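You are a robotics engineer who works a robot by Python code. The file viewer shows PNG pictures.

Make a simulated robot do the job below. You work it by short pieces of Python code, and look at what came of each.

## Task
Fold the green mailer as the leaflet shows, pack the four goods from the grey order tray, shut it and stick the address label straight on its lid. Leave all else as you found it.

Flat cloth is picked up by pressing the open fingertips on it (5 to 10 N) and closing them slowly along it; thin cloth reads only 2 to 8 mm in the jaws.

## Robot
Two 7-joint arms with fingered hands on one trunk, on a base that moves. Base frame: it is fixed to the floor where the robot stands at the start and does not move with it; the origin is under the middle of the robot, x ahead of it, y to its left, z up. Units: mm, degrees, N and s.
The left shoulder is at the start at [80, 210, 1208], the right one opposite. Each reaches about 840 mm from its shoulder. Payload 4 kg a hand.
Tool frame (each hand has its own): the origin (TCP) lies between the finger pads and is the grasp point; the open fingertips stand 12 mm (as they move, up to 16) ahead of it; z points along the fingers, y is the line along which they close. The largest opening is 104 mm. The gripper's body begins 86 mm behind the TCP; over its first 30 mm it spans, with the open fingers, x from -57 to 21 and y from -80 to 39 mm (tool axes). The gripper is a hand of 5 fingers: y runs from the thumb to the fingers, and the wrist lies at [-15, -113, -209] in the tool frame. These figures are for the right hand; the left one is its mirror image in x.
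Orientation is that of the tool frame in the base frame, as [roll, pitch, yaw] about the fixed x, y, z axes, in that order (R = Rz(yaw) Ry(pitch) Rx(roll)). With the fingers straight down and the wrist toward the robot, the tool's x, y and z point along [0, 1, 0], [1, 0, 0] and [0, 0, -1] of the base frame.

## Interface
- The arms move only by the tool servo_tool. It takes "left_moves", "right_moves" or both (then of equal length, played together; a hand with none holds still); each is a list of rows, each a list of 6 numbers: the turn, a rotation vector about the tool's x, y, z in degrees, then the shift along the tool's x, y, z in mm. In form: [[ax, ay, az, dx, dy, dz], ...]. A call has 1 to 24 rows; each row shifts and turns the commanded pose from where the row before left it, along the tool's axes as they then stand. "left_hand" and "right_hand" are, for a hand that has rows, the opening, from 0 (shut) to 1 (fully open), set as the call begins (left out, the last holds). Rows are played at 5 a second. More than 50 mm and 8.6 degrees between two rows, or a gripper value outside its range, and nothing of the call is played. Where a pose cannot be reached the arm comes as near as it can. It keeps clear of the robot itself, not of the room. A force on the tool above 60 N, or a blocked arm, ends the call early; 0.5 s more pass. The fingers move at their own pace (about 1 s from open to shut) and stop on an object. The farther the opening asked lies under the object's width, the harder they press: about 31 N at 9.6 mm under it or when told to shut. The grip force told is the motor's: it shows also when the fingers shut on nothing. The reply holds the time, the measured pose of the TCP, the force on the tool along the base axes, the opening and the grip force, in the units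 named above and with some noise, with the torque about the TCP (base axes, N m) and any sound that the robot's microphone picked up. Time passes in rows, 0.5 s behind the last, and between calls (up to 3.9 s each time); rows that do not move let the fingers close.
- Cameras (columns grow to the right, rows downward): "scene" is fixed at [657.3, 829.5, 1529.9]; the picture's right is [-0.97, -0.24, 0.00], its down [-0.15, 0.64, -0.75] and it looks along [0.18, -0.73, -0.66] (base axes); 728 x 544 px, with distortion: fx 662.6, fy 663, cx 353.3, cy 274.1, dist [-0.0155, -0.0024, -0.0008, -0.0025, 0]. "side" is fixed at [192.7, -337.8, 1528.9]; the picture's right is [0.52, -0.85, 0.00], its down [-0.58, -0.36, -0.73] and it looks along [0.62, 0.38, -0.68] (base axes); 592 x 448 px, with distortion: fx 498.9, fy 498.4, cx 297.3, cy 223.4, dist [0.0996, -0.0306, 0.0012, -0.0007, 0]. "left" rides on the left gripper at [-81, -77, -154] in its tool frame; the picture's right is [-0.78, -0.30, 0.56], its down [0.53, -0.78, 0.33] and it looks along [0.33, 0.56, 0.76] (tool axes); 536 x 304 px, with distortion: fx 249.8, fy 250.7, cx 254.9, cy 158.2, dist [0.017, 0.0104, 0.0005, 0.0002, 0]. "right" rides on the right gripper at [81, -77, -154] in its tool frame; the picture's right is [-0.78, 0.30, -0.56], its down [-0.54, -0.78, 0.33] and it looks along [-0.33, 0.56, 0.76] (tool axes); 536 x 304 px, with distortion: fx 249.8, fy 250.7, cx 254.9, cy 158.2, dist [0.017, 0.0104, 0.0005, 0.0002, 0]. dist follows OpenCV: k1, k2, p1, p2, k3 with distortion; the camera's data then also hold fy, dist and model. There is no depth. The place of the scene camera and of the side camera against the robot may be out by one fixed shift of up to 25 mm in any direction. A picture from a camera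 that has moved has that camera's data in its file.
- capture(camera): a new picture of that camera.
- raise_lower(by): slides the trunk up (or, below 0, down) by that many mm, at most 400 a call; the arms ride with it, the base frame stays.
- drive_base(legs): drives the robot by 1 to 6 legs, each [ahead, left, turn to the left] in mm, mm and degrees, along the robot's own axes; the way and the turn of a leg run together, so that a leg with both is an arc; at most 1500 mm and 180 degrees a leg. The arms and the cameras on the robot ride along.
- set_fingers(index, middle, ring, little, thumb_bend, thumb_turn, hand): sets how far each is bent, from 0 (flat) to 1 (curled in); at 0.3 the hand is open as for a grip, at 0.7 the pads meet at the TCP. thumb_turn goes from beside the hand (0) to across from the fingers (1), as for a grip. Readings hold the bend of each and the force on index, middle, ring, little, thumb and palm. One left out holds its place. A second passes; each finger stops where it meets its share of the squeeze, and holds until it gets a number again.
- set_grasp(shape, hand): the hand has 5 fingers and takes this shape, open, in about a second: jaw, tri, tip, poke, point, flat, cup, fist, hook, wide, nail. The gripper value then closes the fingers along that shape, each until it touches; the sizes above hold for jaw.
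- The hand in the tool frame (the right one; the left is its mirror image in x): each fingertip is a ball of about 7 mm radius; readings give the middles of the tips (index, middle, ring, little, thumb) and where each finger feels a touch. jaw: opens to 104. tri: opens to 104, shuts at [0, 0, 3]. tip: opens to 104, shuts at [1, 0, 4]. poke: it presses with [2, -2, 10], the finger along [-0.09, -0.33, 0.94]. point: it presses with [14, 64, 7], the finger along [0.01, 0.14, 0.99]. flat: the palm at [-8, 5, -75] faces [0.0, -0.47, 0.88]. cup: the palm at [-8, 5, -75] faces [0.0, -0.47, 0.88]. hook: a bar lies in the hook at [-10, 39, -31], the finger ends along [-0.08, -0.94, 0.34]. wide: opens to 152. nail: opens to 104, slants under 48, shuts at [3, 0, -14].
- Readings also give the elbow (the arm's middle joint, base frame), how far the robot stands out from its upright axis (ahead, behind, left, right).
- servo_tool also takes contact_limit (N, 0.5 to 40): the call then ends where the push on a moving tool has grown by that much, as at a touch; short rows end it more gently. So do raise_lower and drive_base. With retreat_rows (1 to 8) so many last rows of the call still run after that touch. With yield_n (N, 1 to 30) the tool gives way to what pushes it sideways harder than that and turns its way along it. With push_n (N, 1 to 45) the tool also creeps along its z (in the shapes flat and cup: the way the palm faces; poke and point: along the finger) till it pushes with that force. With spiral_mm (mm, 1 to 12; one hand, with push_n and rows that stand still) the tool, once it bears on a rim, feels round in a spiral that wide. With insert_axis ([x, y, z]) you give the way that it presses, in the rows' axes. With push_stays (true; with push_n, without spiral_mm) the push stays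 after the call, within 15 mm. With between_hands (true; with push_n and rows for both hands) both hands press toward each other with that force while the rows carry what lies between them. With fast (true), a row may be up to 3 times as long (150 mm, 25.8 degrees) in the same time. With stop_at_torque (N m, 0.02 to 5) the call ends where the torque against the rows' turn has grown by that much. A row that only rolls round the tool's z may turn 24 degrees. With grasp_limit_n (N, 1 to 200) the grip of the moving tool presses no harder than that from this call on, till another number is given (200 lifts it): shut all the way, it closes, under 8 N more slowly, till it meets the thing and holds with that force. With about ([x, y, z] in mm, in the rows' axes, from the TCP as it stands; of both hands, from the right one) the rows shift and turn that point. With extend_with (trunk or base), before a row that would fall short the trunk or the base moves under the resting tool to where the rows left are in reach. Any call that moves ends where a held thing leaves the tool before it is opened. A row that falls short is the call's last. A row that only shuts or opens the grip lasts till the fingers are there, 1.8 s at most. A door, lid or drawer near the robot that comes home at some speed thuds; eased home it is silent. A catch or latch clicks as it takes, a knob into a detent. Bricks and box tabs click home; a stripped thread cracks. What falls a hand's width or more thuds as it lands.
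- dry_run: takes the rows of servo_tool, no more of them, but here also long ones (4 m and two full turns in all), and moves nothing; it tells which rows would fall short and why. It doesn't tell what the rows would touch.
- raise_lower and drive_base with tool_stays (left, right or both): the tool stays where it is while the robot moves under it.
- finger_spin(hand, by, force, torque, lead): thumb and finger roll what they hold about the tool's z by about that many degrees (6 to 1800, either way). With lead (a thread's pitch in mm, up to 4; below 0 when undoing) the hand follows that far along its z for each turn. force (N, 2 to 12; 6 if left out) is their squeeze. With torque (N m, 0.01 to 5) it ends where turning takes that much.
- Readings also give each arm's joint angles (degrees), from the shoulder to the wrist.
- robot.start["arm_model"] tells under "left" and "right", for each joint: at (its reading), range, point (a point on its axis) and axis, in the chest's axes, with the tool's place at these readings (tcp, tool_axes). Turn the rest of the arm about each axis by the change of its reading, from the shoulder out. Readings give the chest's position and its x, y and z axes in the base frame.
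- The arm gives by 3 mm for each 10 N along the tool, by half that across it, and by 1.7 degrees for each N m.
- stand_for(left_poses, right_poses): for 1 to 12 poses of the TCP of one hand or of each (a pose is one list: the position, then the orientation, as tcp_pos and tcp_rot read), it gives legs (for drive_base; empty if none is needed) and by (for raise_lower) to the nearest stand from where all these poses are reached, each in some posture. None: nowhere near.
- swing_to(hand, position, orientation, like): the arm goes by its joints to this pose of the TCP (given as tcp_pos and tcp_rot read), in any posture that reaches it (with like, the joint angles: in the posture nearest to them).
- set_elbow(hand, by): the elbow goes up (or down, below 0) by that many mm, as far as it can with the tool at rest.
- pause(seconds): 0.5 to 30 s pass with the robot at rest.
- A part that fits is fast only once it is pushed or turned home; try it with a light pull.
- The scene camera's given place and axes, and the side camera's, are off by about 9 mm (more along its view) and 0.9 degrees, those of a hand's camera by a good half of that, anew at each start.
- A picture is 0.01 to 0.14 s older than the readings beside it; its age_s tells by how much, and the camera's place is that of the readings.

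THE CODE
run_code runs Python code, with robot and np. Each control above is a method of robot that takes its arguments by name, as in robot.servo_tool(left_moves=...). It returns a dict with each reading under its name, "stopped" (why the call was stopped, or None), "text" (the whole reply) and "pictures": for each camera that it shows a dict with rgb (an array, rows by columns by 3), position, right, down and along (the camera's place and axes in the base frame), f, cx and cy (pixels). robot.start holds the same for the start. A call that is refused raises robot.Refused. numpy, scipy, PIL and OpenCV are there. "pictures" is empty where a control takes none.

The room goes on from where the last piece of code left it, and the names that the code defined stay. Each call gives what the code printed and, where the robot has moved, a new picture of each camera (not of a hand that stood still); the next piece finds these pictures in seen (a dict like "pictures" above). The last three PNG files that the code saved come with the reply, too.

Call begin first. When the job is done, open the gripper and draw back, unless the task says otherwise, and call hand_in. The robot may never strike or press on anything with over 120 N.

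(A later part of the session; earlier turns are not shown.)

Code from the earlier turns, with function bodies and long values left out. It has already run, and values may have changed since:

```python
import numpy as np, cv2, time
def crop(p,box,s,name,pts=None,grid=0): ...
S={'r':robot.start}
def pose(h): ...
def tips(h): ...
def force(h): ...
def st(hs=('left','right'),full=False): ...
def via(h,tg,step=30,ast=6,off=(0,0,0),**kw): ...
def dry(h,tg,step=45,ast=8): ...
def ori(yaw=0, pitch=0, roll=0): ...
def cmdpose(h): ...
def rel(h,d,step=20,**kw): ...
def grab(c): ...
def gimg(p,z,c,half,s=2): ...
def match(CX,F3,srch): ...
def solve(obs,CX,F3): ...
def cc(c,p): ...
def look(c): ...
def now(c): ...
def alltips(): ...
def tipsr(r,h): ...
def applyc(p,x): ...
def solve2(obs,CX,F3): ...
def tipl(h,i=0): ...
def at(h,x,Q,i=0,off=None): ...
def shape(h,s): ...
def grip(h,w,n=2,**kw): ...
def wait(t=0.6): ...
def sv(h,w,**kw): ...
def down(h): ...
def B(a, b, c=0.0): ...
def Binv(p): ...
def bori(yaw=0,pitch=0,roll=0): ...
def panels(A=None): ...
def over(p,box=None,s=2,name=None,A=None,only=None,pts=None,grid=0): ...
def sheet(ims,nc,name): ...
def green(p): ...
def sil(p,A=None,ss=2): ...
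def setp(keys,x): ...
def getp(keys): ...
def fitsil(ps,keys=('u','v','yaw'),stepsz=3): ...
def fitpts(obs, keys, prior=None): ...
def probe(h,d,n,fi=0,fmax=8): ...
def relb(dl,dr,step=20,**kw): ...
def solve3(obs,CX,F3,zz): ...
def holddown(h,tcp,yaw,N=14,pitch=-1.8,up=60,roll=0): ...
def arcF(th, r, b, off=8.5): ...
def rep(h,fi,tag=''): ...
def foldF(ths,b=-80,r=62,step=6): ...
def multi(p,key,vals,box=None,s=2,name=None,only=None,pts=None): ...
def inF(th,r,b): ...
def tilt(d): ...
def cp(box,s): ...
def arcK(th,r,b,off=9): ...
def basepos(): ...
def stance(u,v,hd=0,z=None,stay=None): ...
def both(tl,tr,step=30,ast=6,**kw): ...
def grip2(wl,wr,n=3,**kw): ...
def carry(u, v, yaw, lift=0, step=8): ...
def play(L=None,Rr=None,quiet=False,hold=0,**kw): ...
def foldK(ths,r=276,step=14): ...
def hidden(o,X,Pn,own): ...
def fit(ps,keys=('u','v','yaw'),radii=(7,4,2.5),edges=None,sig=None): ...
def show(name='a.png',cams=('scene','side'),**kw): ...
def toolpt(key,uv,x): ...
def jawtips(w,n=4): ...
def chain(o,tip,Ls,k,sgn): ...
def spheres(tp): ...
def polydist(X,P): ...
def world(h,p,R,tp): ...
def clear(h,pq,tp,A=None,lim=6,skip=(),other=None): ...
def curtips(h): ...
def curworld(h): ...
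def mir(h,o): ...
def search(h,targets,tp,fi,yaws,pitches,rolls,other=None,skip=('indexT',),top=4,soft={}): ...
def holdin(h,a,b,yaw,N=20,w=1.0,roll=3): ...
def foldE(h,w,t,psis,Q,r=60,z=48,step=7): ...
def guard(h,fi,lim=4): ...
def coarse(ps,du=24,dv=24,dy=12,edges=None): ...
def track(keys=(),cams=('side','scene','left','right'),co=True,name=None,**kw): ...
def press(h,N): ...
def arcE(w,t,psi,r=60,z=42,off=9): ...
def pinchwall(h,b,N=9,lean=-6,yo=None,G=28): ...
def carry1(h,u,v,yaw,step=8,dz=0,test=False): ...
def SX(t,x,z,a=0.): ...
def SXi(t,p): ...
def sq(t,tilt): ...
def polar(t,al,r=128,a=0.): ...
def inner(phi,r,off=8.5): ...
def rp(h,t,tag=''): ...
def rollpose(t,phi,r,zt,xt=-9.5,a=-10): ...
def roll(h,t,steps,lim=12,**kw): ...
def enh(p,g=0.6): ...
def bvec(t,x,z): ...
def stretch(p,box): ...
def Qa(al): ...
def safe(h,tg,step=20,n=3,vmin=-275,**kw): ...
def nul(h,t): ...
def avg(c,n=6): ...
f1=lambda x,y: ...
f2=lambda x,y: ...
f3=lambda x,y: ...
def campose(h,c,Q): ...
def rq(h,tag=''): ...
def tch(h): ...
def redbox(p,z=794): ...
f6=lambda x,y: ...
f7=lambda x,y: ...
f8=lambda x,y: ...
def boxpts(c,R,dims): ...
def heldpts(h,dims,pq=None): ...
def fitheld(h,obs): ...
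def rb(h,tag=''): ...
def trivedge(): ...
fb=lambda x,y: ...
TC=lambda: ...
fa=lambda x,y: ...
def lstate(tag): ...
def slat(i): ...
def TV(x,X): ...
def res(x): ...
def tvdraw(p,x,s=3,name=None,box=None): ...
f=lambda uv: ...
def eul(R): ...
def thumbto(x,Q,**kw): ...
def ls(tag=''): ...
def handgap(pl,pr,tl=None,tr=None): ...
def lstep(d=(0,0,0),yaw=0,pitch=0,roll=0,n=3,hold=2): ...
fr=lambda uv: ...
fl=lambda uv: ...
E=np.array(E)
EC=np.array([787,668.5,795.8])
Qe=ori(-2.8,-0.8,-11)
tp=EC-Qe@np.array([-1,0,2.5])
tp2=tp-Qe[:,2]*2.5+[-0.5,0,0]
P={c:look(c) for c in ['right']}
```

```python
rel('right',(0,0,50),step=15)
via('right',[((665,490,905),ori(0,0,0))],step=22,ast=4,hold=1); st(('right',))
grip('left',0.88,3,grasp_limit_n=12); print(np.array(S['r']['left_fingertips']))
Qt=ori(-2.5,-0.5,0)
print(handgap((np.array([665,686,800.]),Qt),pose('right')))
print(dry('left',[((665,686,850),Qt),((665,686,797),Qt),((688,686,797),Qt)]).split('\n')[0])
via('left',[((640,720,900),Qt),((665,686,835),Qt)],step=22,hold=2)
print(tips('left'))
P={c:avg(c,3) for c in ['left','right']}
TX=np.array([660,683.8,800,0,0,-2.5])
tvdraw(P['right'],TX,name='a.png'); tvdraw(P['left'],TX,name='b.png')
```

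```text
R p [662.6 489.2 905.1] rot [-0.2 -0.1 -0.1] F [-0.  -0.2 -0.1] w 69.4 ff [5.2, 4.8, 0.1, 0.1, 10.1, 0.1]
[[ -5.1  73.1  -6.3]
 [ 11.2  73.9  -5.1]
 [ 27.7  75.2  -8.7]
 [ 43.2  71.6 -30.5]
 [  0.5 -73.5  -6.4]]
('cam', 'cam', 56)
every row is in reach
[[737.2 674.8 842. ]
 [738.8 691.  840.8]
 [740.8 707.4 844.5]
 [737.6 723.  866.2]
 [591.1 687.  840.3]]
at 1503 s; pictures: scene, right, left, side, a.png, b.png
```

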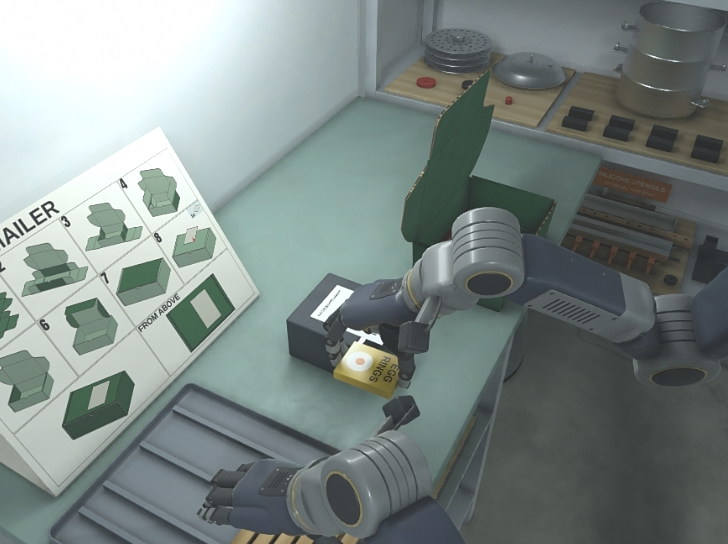

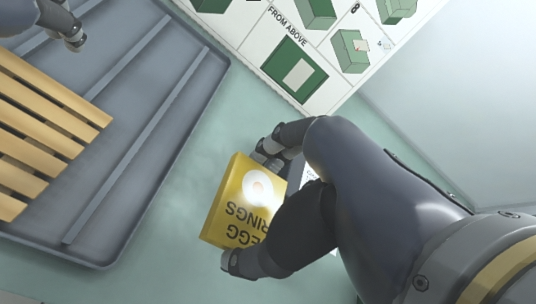

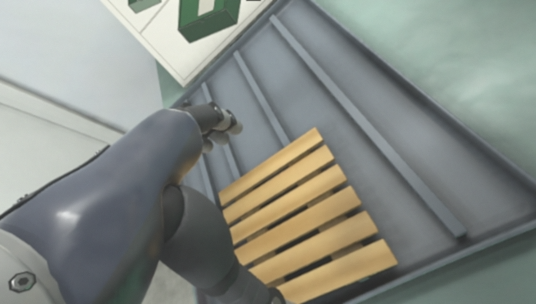

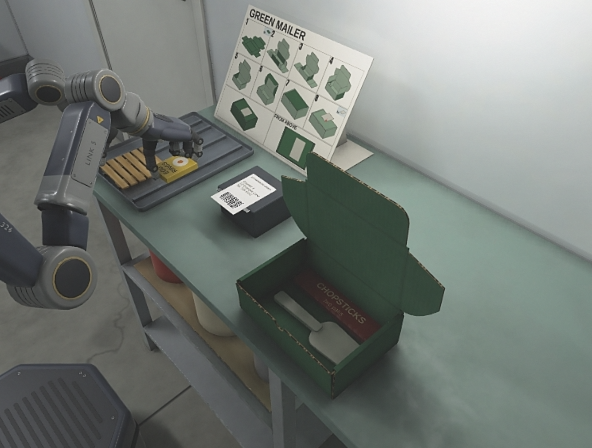

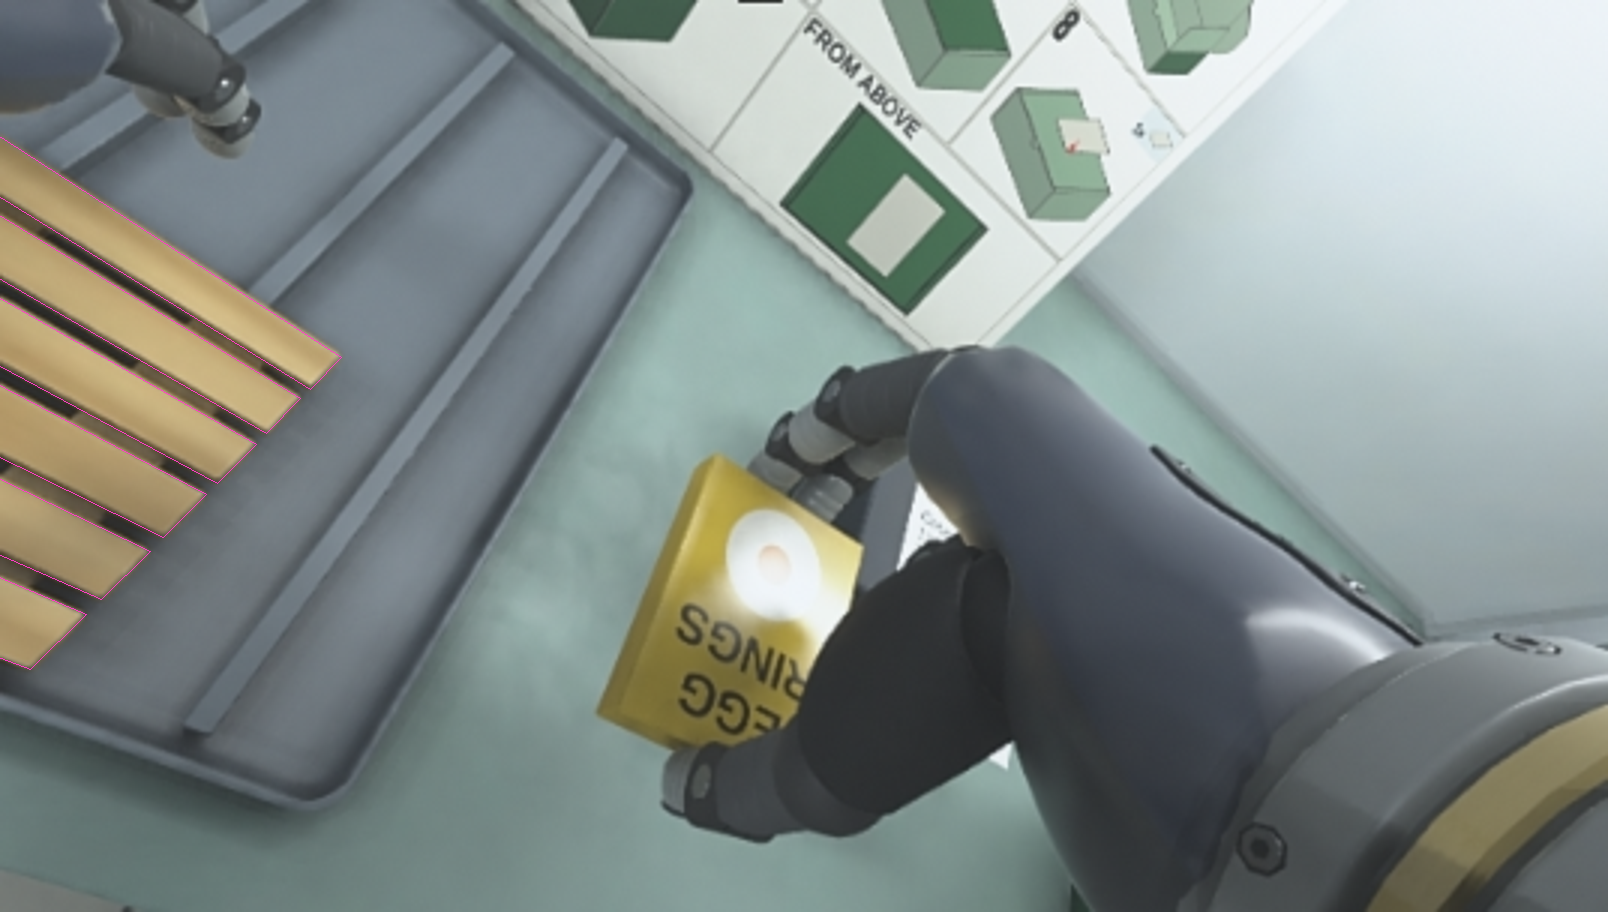

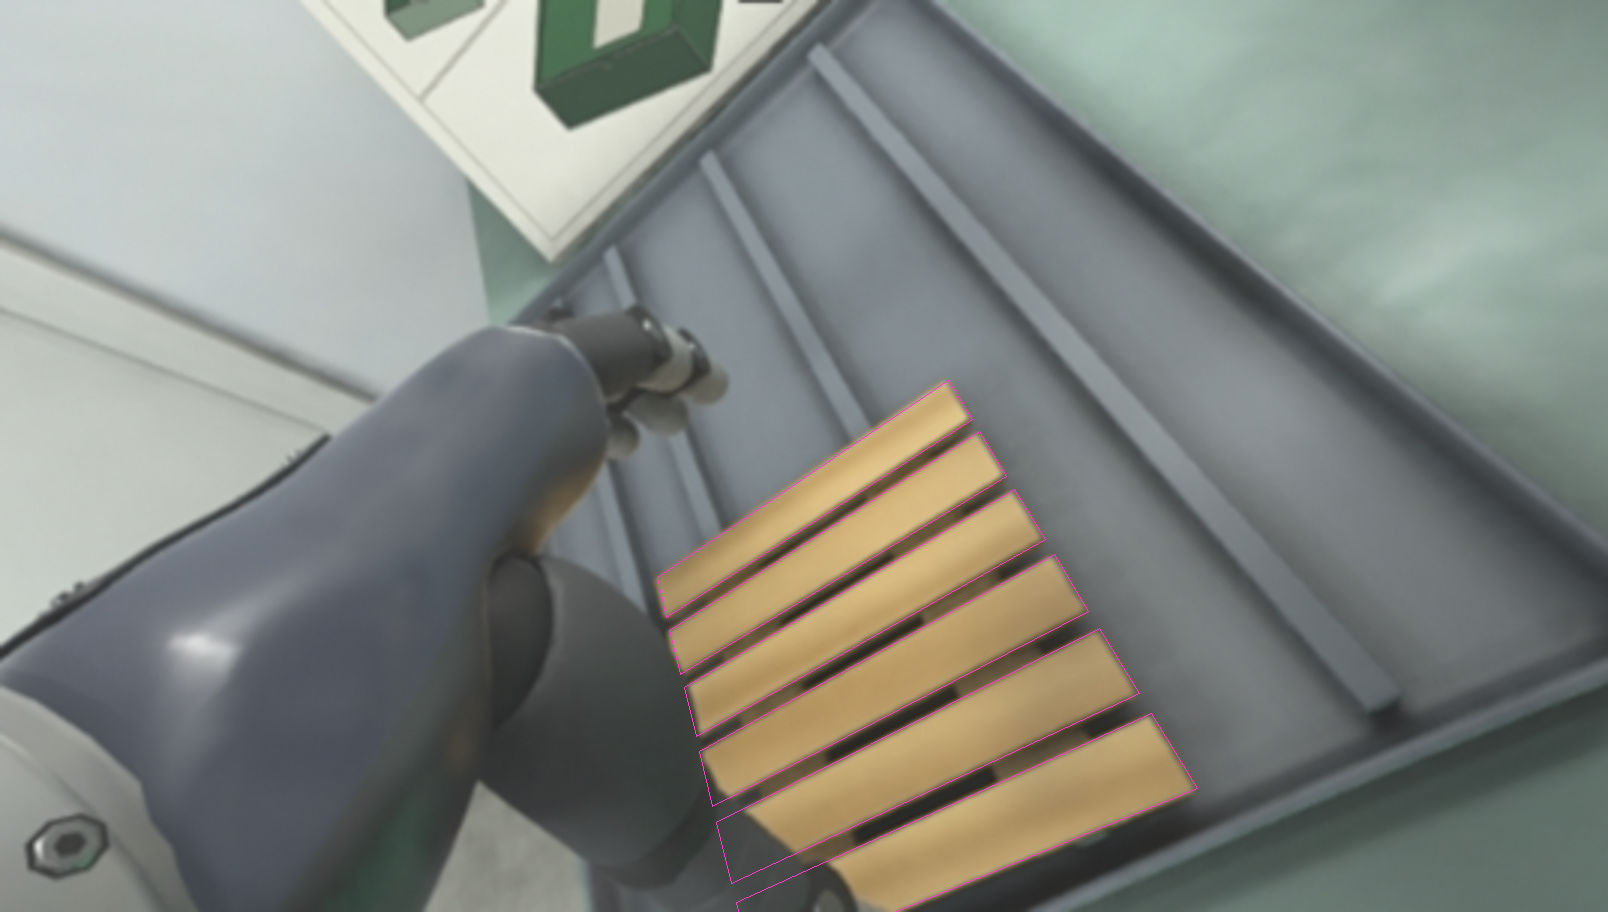

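```python
via('left',[((663,687,812),Qt)],step=8,hold=1)
r=via('left',[((663,687,797.5),Qt)],step=3,hold=1,contact_limit=3)
print(pose('left')[0],tips('left')[[0,1,2,4]],force('left'),S['r']['left_finger forces'])
if not r['stopped'] and max(S['r']['left_finger forces'])<1:
    p,R=pose('left')
    via('left',[((687,686.5,797.5),Qt)],step=3,hold=1)
    print(pose('left')[0],tips('left')[[0,1,2,4]],force('left'),S['r']['left_finger forces'])
    rel('left',(-5,0,0),step=3,hold=1)
P={c:avg(c,3) for c in ['left','right']}
TX=np.array([680,683.8,800,0,0,-2.5])
tvdraw(P['right'],TX,name='a.png'); tvdraw(P['left'],TX,name='b.png')
```

```text
[663.8 686.8 798.4] [[736.5 678.6 805.2]
 [738.  694.9 804. ]
 [740.  711.3 807.6]
 [590.3 689.7 804.7]] [ 0.6 -0.   0. ] [0.1, 0.0, 0.0, 0.0, 0.0, 0.1]
[686.5 686.9 797.8] [[759.3 678.7 804.6]
 [760.8 695.  803.4]
 [762.7 711.4 807. ]
 [613.  689.8 804.1]] [-0.5 -0.2  0.5] [0.0, 0.1, 0.0, 0.0, 0.3, 0.0]
at 1509 s; pictures: scene, left, side, a.png, b.png
```

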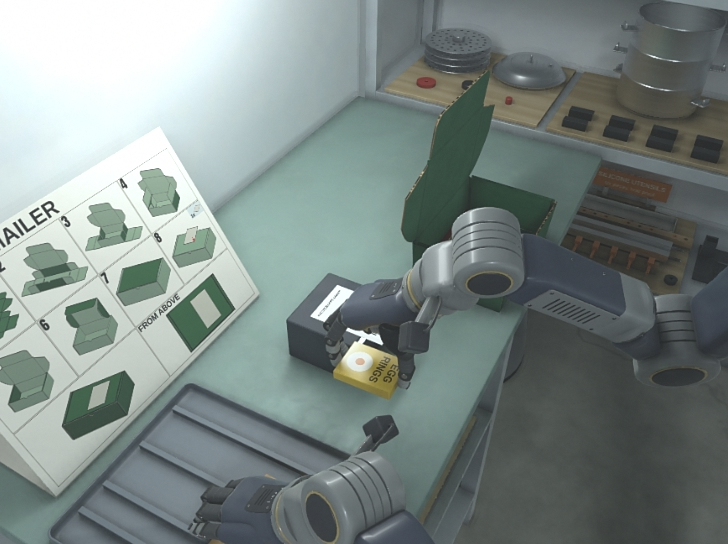

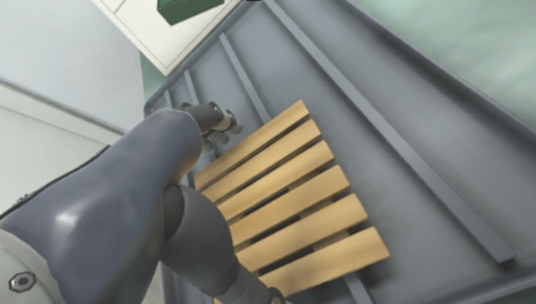

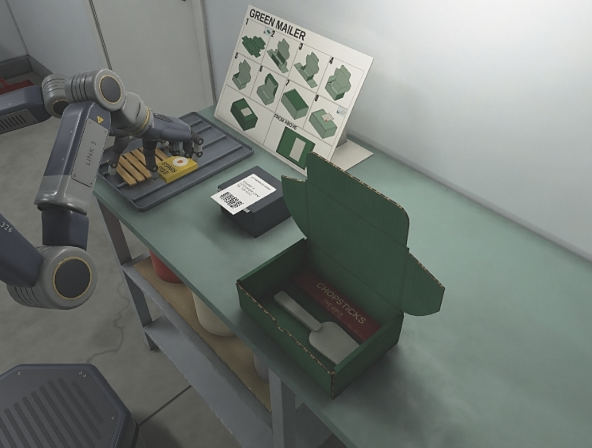

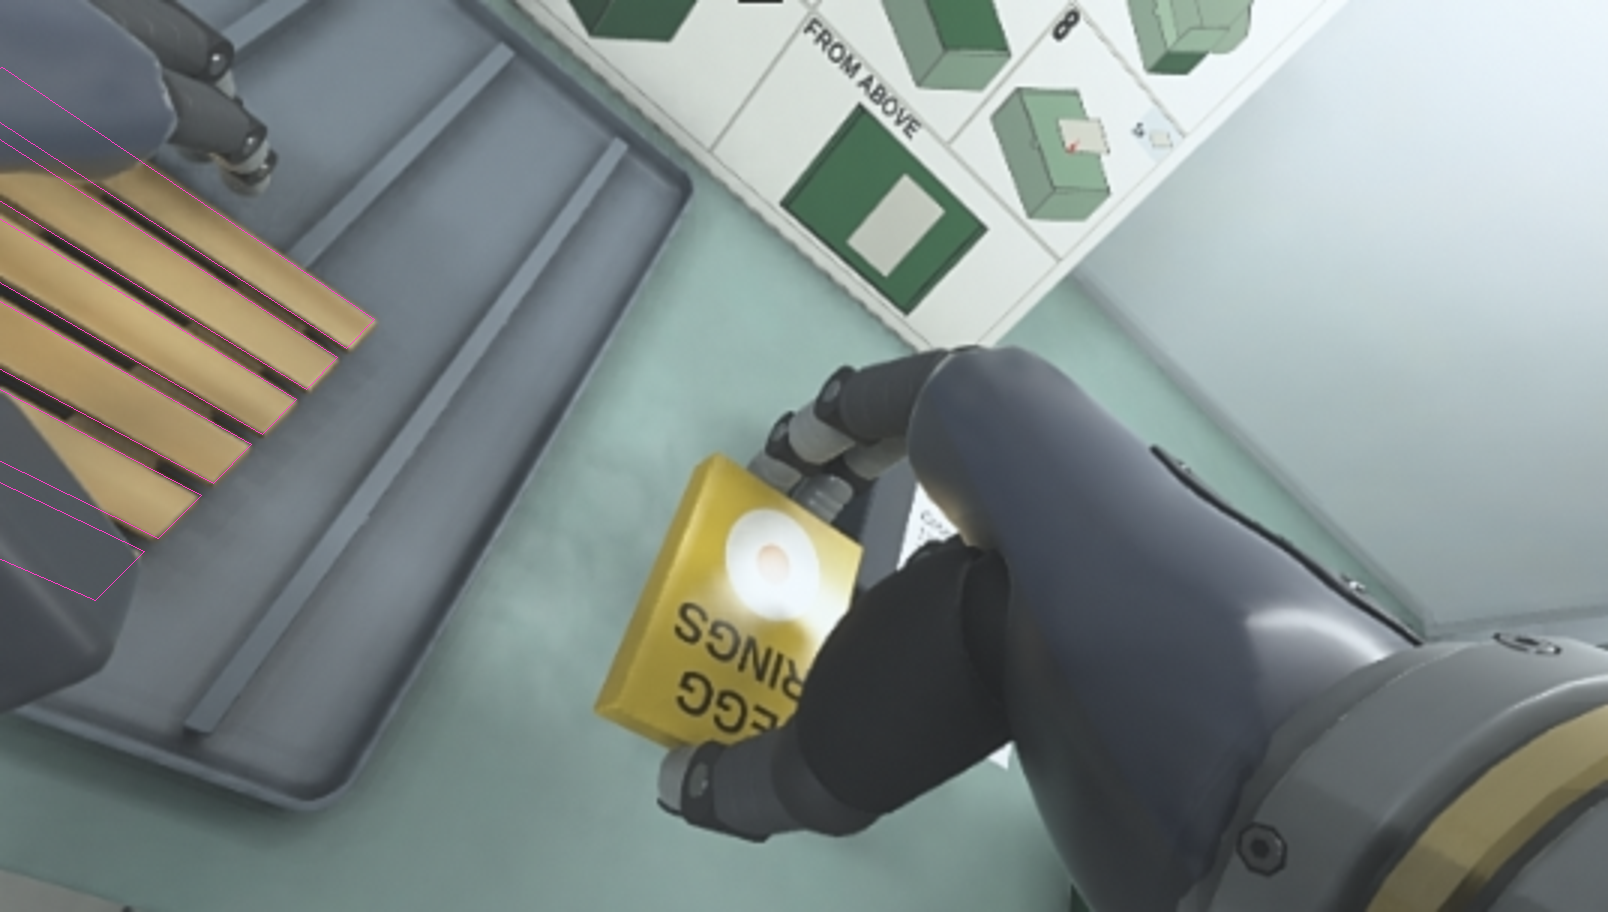

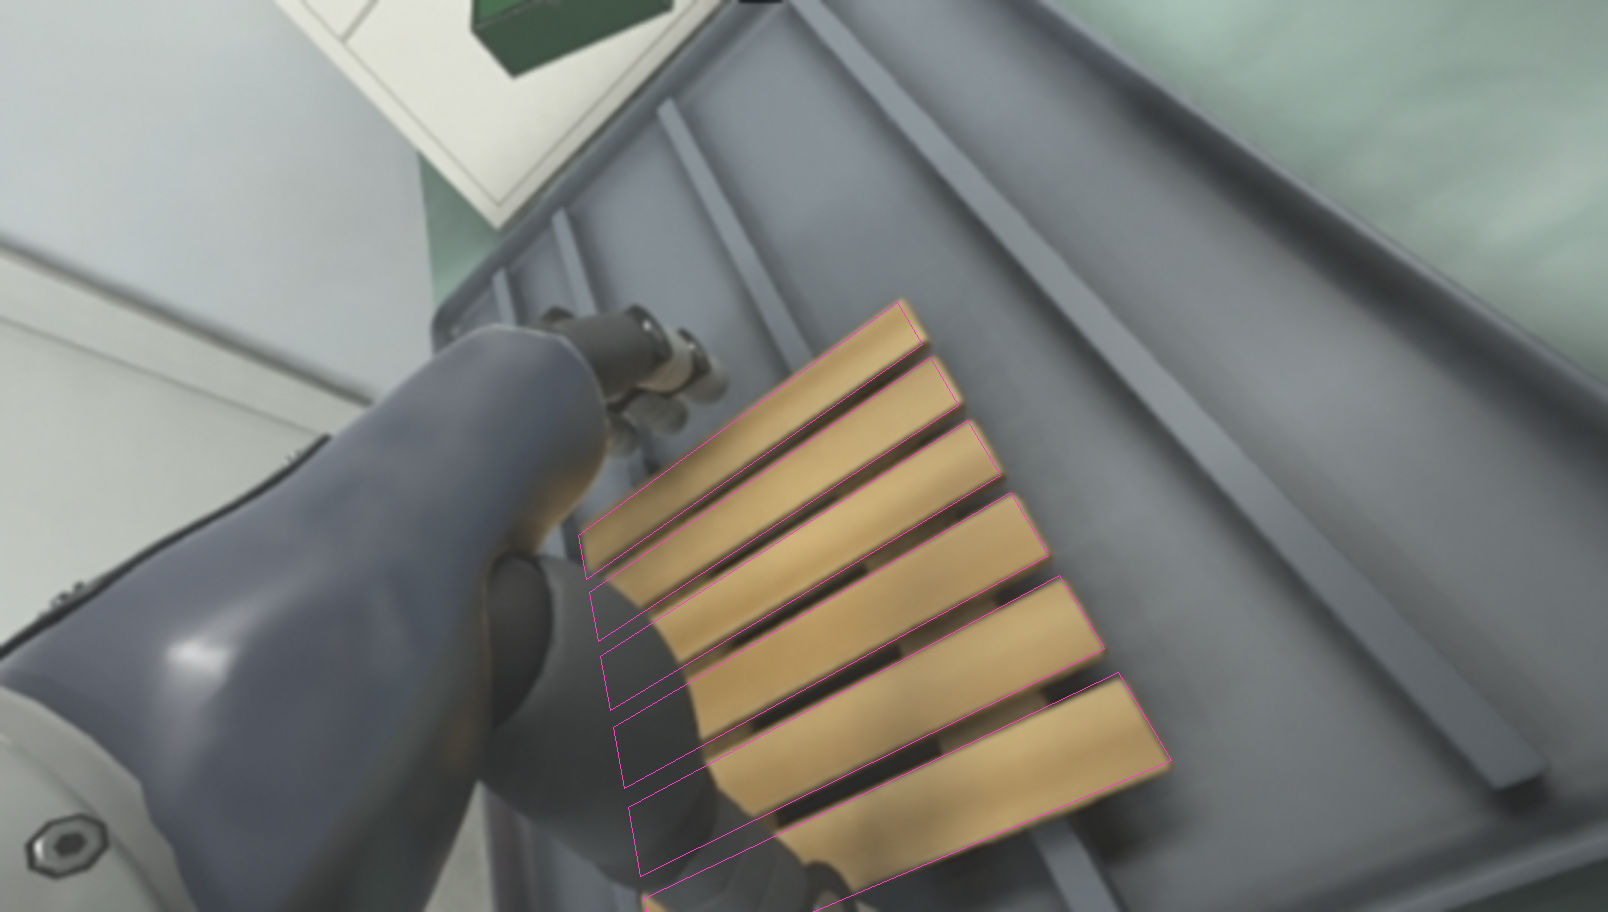

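```python
via('left',[((679.8,682.5,795),Qt)],step=3,hold=1)
print(tips('left')[[0,1,2,4]],force('left'),S['r']['left_finger forces'])
grip('left',0.70,7,grasp_limit_n=13); st(); print(tips('left'),'\n',np.array(S['r']['left_fingertips']),S['r']['left_touch'])
rel('left',(0,0,14),step=3,hold=2); st(); print(np.array(S['r']['right_fingertips']))
P={c:avg(c,2) for c in ['left','right']}
TX=np.array([680,683.5,814,0,0,-2.5])
tvdraw(P['right'],TX,name='a.png'); tvdraw(P['left'],TX,name='b.png')
```

```text
[[753.3 674.4 802.5]
 [754.9 690.6 801.2]
 [756.9 707.  804.8]
 [607.1 686.4 800.6]] [-0.2 -0.1 -0.2] [0.0, 0.1, 0.0, 0.0, 0.0, 0.1]
L p [679.8 682.5 797.8] rot [-0.2 -1.4 -2.8] F [-1.2  0.1  5.2] w 112.4 ff [12.5, 3.4, 2.5, 0.0, 17.9, 0.1]
R p [662.7 488.5 905.1] rot [-0.2 -0.1 -0.1] F [-0.3  0.2 -0.5] w 70.6 ff [5.6, 4.3, 0.0, 0.0, 9.9, 0.0]
[[744.3 673.6 799.2]
 [744.8 689.2 798.6]
 [744.5 706.1 801.2]
 [738.6 722.3 818. ]
 [613.4 684.6 797.5]] 
 [[ -5.7  64.9   0.2]
 [  9.9  64.6   0.7]
 [ 26.7  63.5  -1.9]
 [ 42.5  57.3 -19. ]
 [ -1.2 -66.4  -1.3]] [[-6.1, 58.6, -1.8], [11.3, 59.1, 1.7], [27.2, 58.7, -2.5], None, [-0.2, -61.8, -6.2]]
L p [679.6 681.9 810. ] rot [-0.1 -1.  -2.9] F [1.4 0.6 4. ] w 90.1 ff [1.7, 1.3, 0.0, 0.0, 1.2, 0.0]
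R p [662.9 488.5 904.8] rot [-0.2 -0.1 -0.1] F [-0.2  0.4 -1. ] w 70.6 ff [5.5, 4.3, 0.0, 0.0, 9.9, 0.0]
[[  8.2  40.8   4. ]
 [ -8.2  41.9   4.3]
 [-25.4  -4.3 -66. ]
 [-37.5  -5.9 -71. ]
 [  1.1 -43.6   3.1]]
at 1513 s; pictures: scene, left, side, a.png, b.png
```

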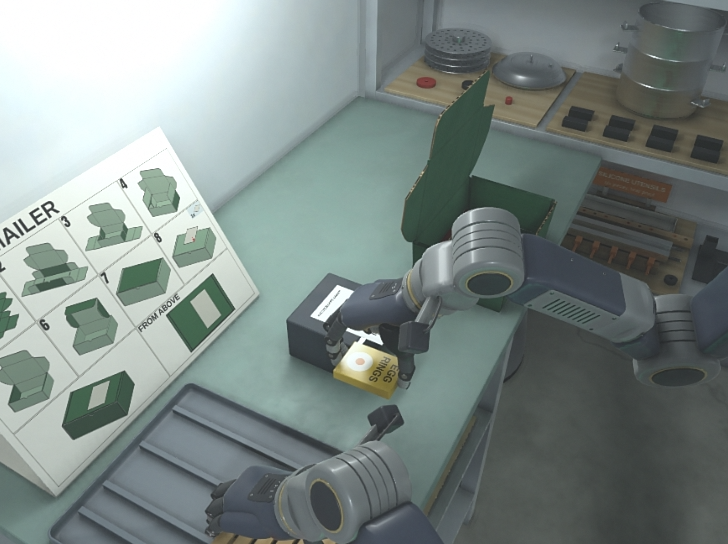

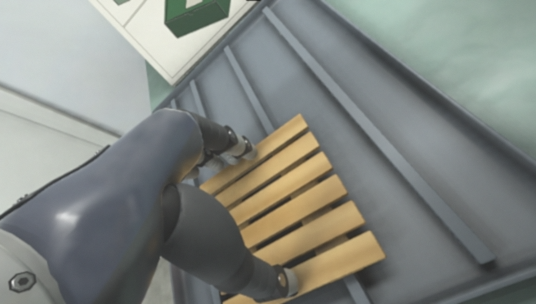

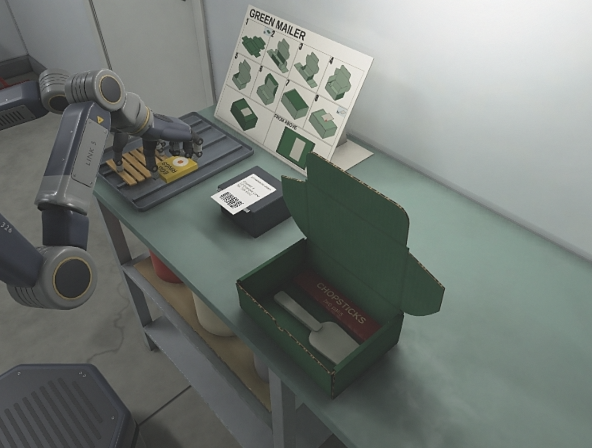

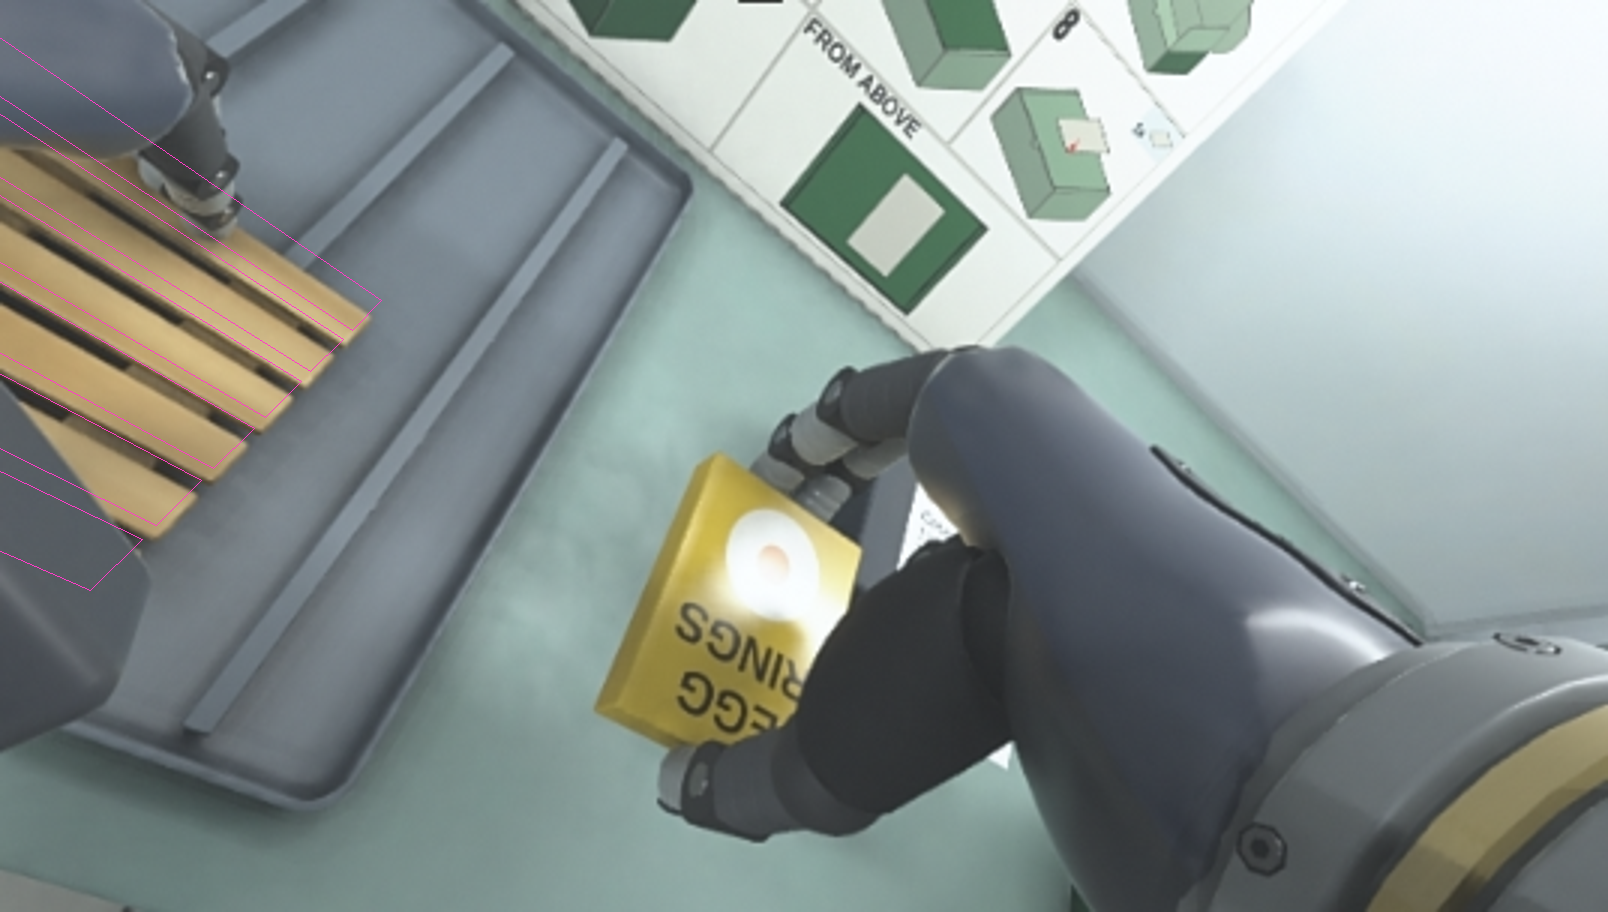

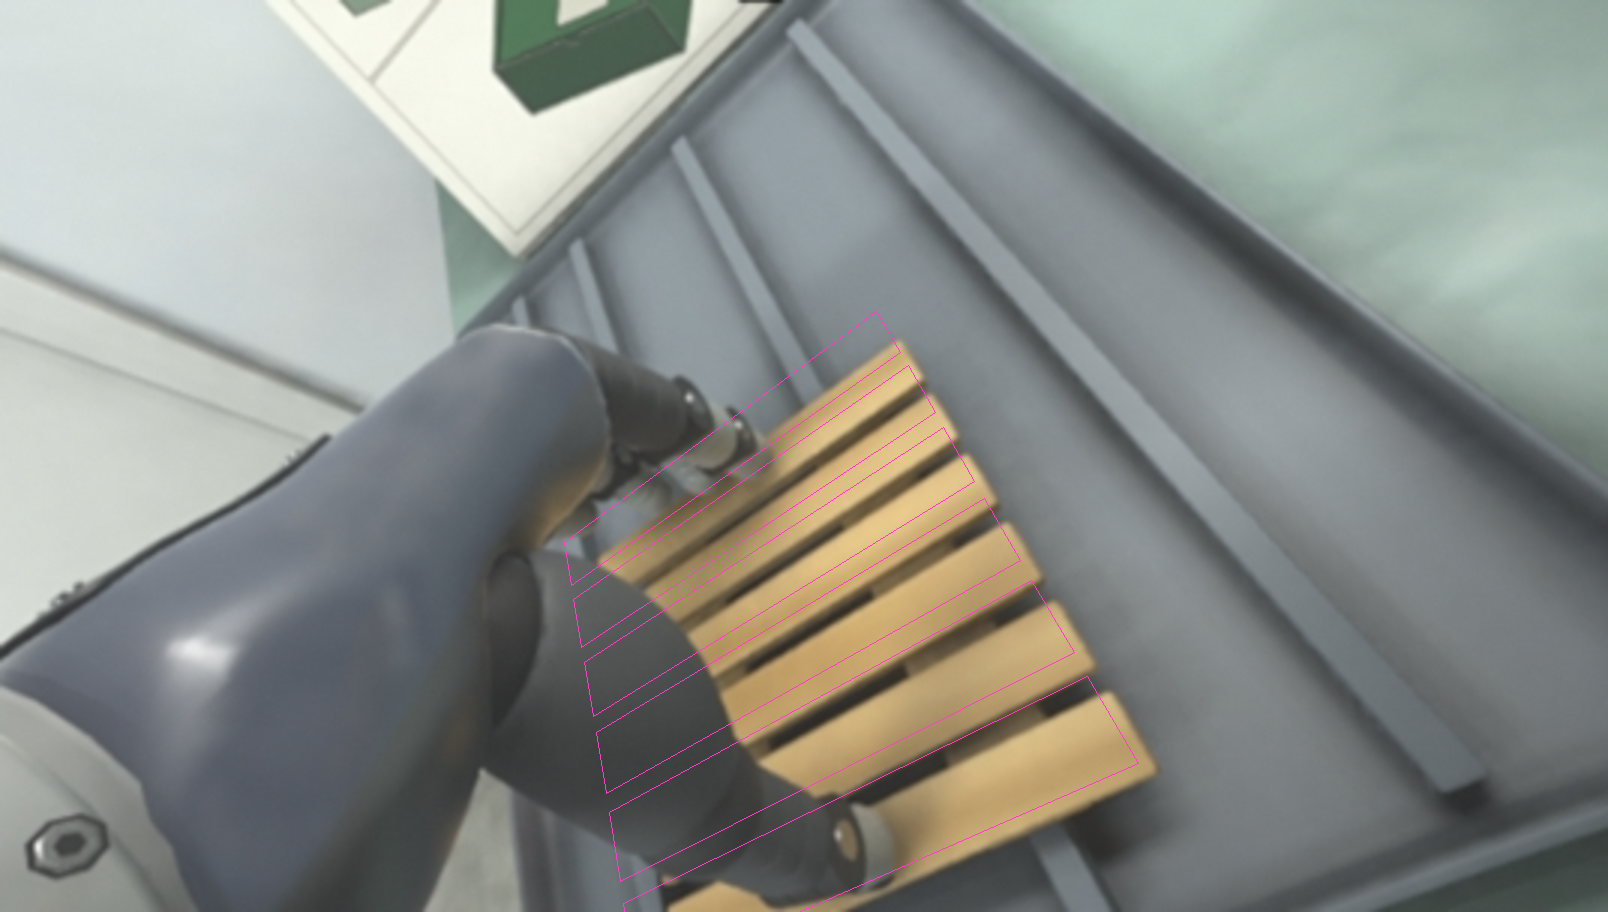

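```python
rel('left',(0,0,12),step=4)
grip('left',0.88,4)
via('left',[((680,681.5,808),Qt)],step=6,hold=1)
via('left',[((680,681.5,791.5),Qt)],step=3,hold=1,contact_limit=3)
print(tips('left')[[0,1,2,4]],force('left'),S['r']['left_finger forces'])
grip('left',0.80,4,grasp_limit_n=8); st(('left',)); print(tips('left')[[0,1,2,4]],S['r']['left_touch'])
P={c:avg(c,2) for c in ['left','right','side']}
TX=np.array([680,684.5,800,0,0,-2.5])
tvdraw(P['left'],TX,name='b.png',box=(150,90,420,304),s=6); crop(P['side'],(90,110,220,200),10,'c.png')
```

```text
stopped: stopped in row 3 (left hand): the held thing left the tool; the commanded pose is now the measured one
[[754.7 673.  798.9]
 [756.  690.3 798. ]
 [757.  707.2 802.6]
 [607.8 684.5 798.4]] [-0.4  0.3  0. ] [0.1, 0.1, 0.0, 0.1, 0.1, 0.1]
L p [681.6 681.8 792.4] rot [-0.2 -0.7 -2.3] F [0.2 0.1 1. ] w 120.5 ff [1.4, 0.0, 0.5, 0.0, 1.5, 0.0]
[[747.4 673.4 795.2]
 [748.1 690.1 792.8]
 [747.6 706.6 794.8]
 [613.9 684.8 795.7]] [[-7.1, 59.2, -7.1], None, [27.2, 57.4, -3.4], None, [-0.6, -61.3, -9.0]]
at 1519 s; pictures: scene, left, side, b.png, c.png
```

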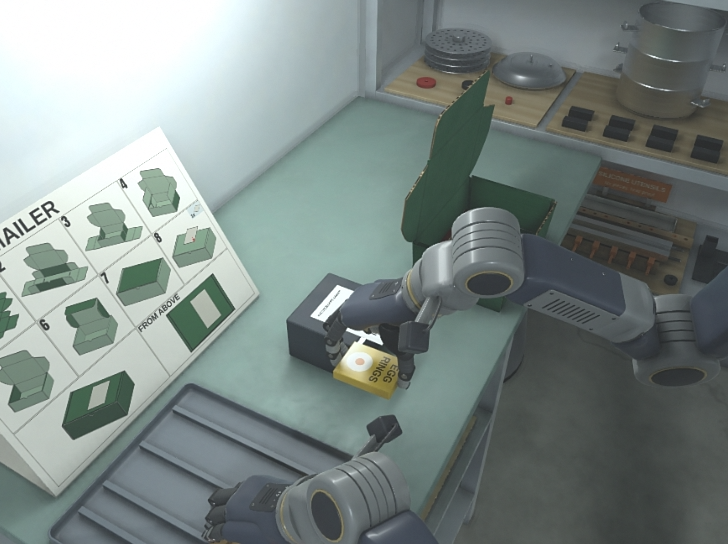

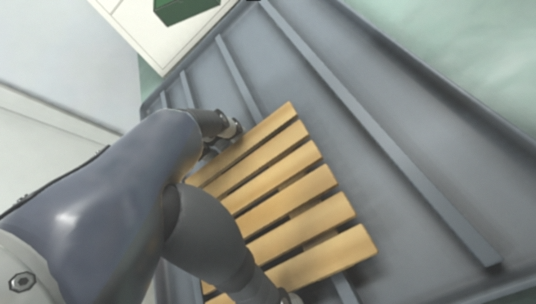

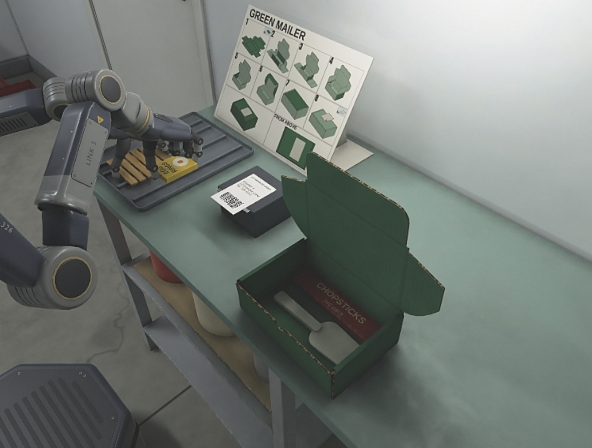

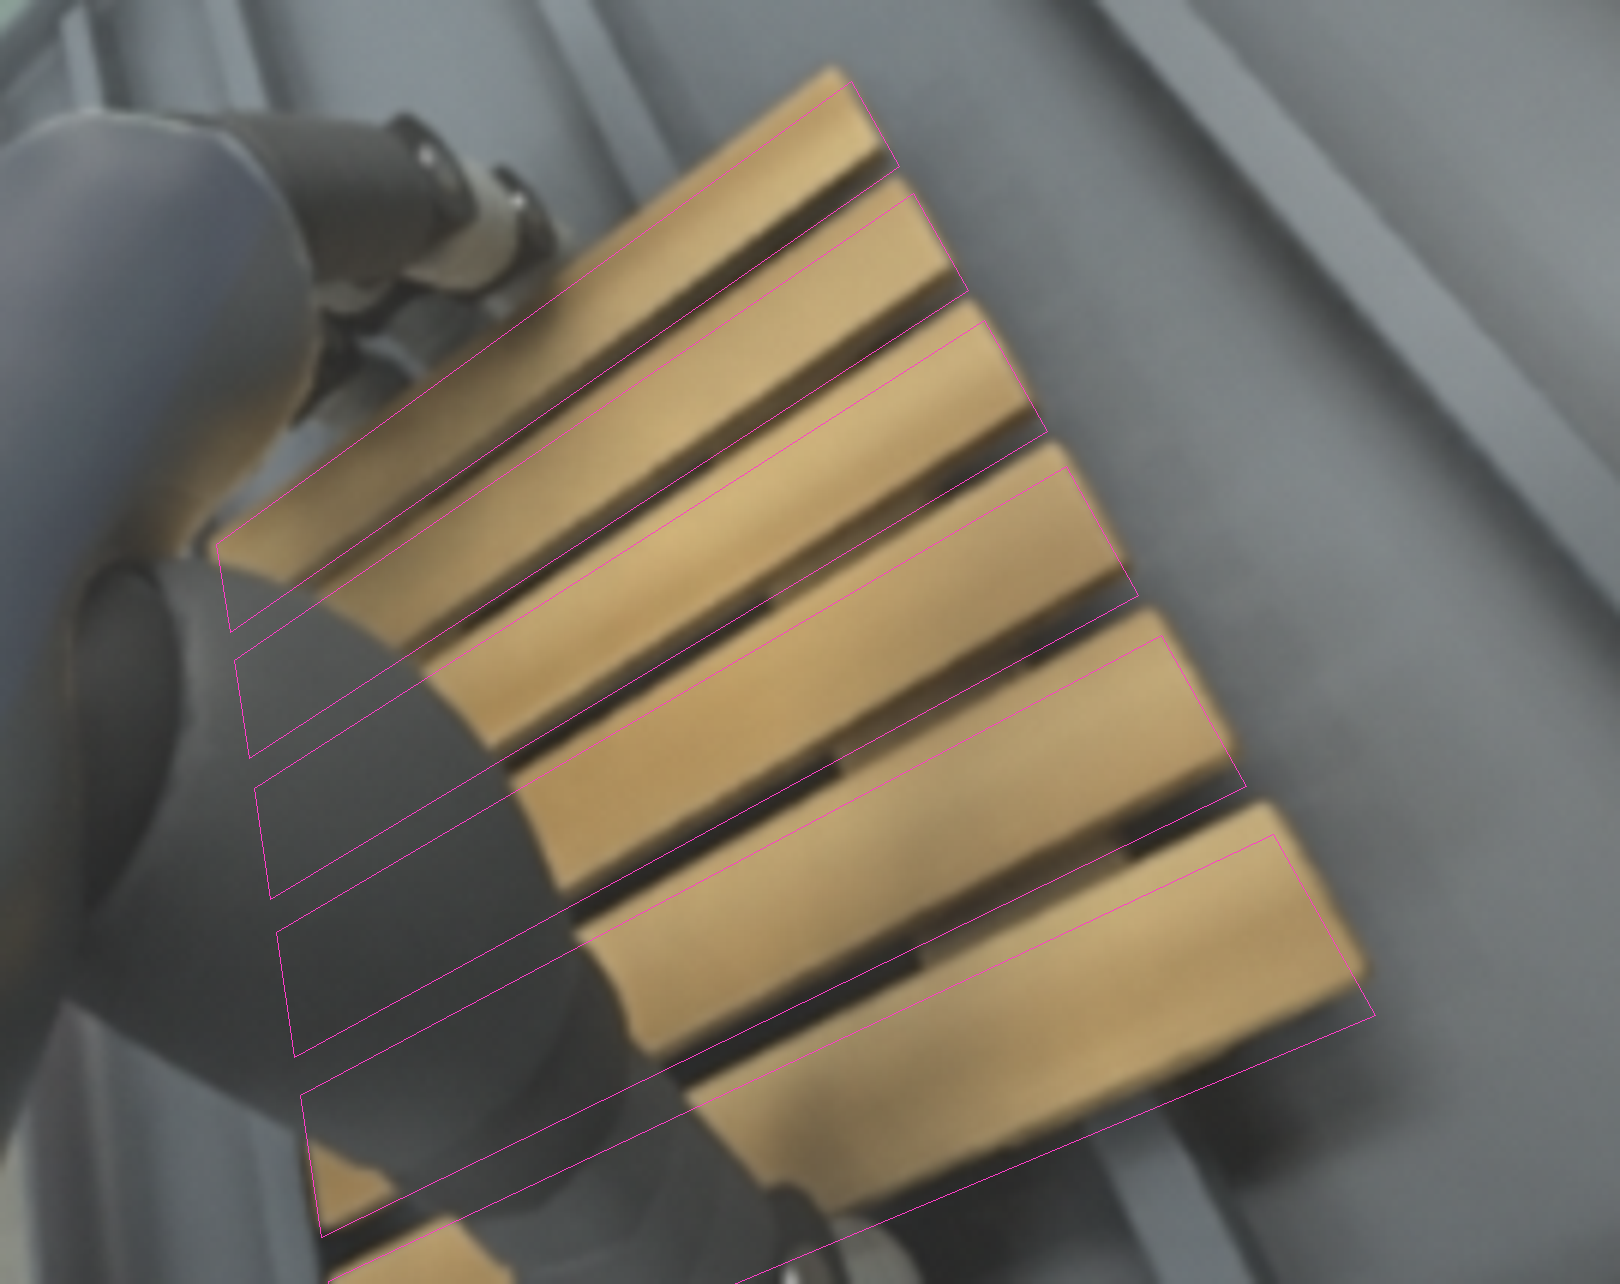

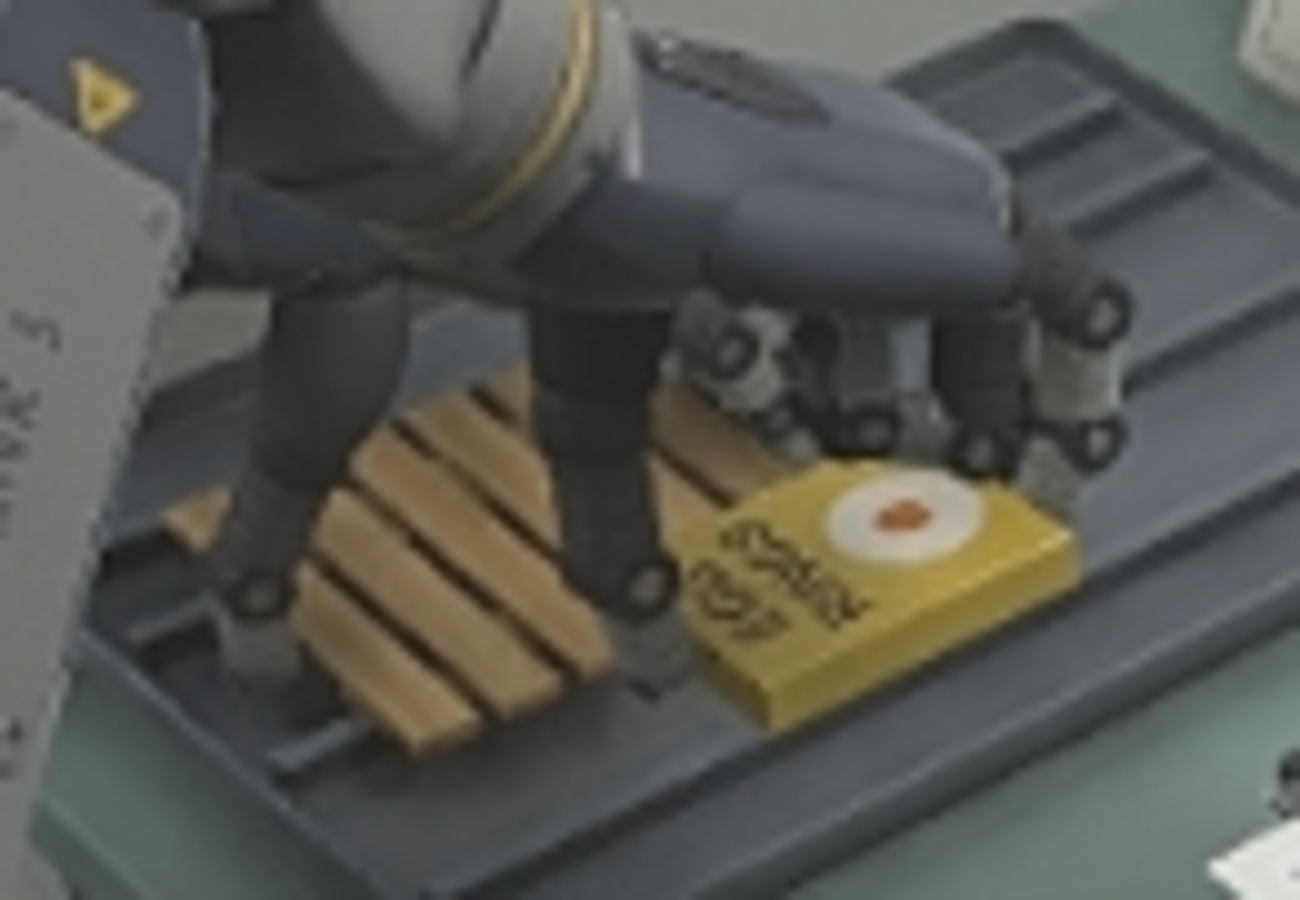

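```python
rel('left',(0,0,-1.2),step=2,hold=1); st(('left',))
grip('left',0.76,5,grasp_limit_n=7); st(('left',)); print(np.array(S['r']['left_fingertips'])[[0,1,2,4]].tolist(),S['r']['left_touch'])
for i in range(3):
    rel('left',(0,0,4),step=2,hold=1); st(('left',)); print(np.array(S['r']['left_fingertips'])[[0,1,2,4]].tolist(),S['r']['left_touch'])
    if S['r']['left_gripper_width']<110: break
P={c:avg(c,2) for c in ['left','right','side']}
TX=np.array([681,684.5,811,0,0,-2.0])
tvdraw(P['left'],TX,name='b.png',box=(150,90,420,304),s=6); tvdraw(P['right'],TX,name='c.png',box=(0,0,200,220),s=5)
```

```text
L p [681.8 682.3 791. ] rot [ 0.  -0.7 -2.3] F [-1.2 -0.   0.8] w 121.0 ff [0.7, 0.1, 0.0, 0.0, 1.0, 0.0]
L p [681.  682.1 791.4] rot [ 0.  -0.7 -2.3] F [ 0.7 -0.6  2.3] w 117.3 ff [6.2, 1.4, 2.7, 0.0, 10.4, 0.0]
[[-5.4, 67.5, -1.2], [11.8, 65.3, 1.1], [28.5, 64.6, -3.1], [0.5, -66.0, -1.5]] [[-6.9, 60.4, -8.5], [10.2, 63.3, 0.2], [28.3, 60.3, -4.7], None, [-0.4, -60.1, -9.2]]
L p [681.5 683.4 795.6] rot [-0.1 -0.6 -2.1] F [-0.1  0.7 -0.2] w 118.5 ff [4.0, 0.6, 1.3, 0.0, 5.9, 0.1]
[[-5.4, 67.5, -1.2], [10.6, 65.2, 0.6], [28.5, 64.6, -3.1], [1.0, -66.6, -2.5]] [[-6.8, 60.0, -9.0], [10.9, 59.9, -4.3], [27.9, 59.2, -4.8], None, [0.5, -60.1, -10.5]]
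L p [680.5 682.  798.9] rot [-0.1 -0.7 -2.4] F [-0.4 -0.5 -1.2] w 117.3 ff [4.4, 0.5, 1.8, 0.1, 6.8, 0.0]
[[-6.6, 66.4, -2.3], [11.0, 64.8, 0.9], [27.2, 64.7, -3.0], [-0.2, -67.0, -2.1]] [[-5.9, 59.8, -8.3], [10.1, 60.3, -4.2], [26.8, 58.9, -5.7], None, [0.1, -60.3, -8.9]]
L p [681.4 681.6 802.8] rot [-0.1 -0.7 -2.4] F [-0.2  0.3 -1.3] w 119.5 ff [4.9, 1.1, 2.6, 0.0, 8.7, 0.0]
[[-6.6, 66.4, -2.3], [12.1, 64.3, 0.3], [28.3, 64.2, -2.2], [0.0, -65.9, -1.0]] [[-6.6, 59.9, -8.5], [10.7, 60.1, -4.2], [28.0, 58.8, -3.5], None, [-0.3, -60.5, -9.5]]
at 1525 s; pictures: scene, left, side, b.png, c.png
```

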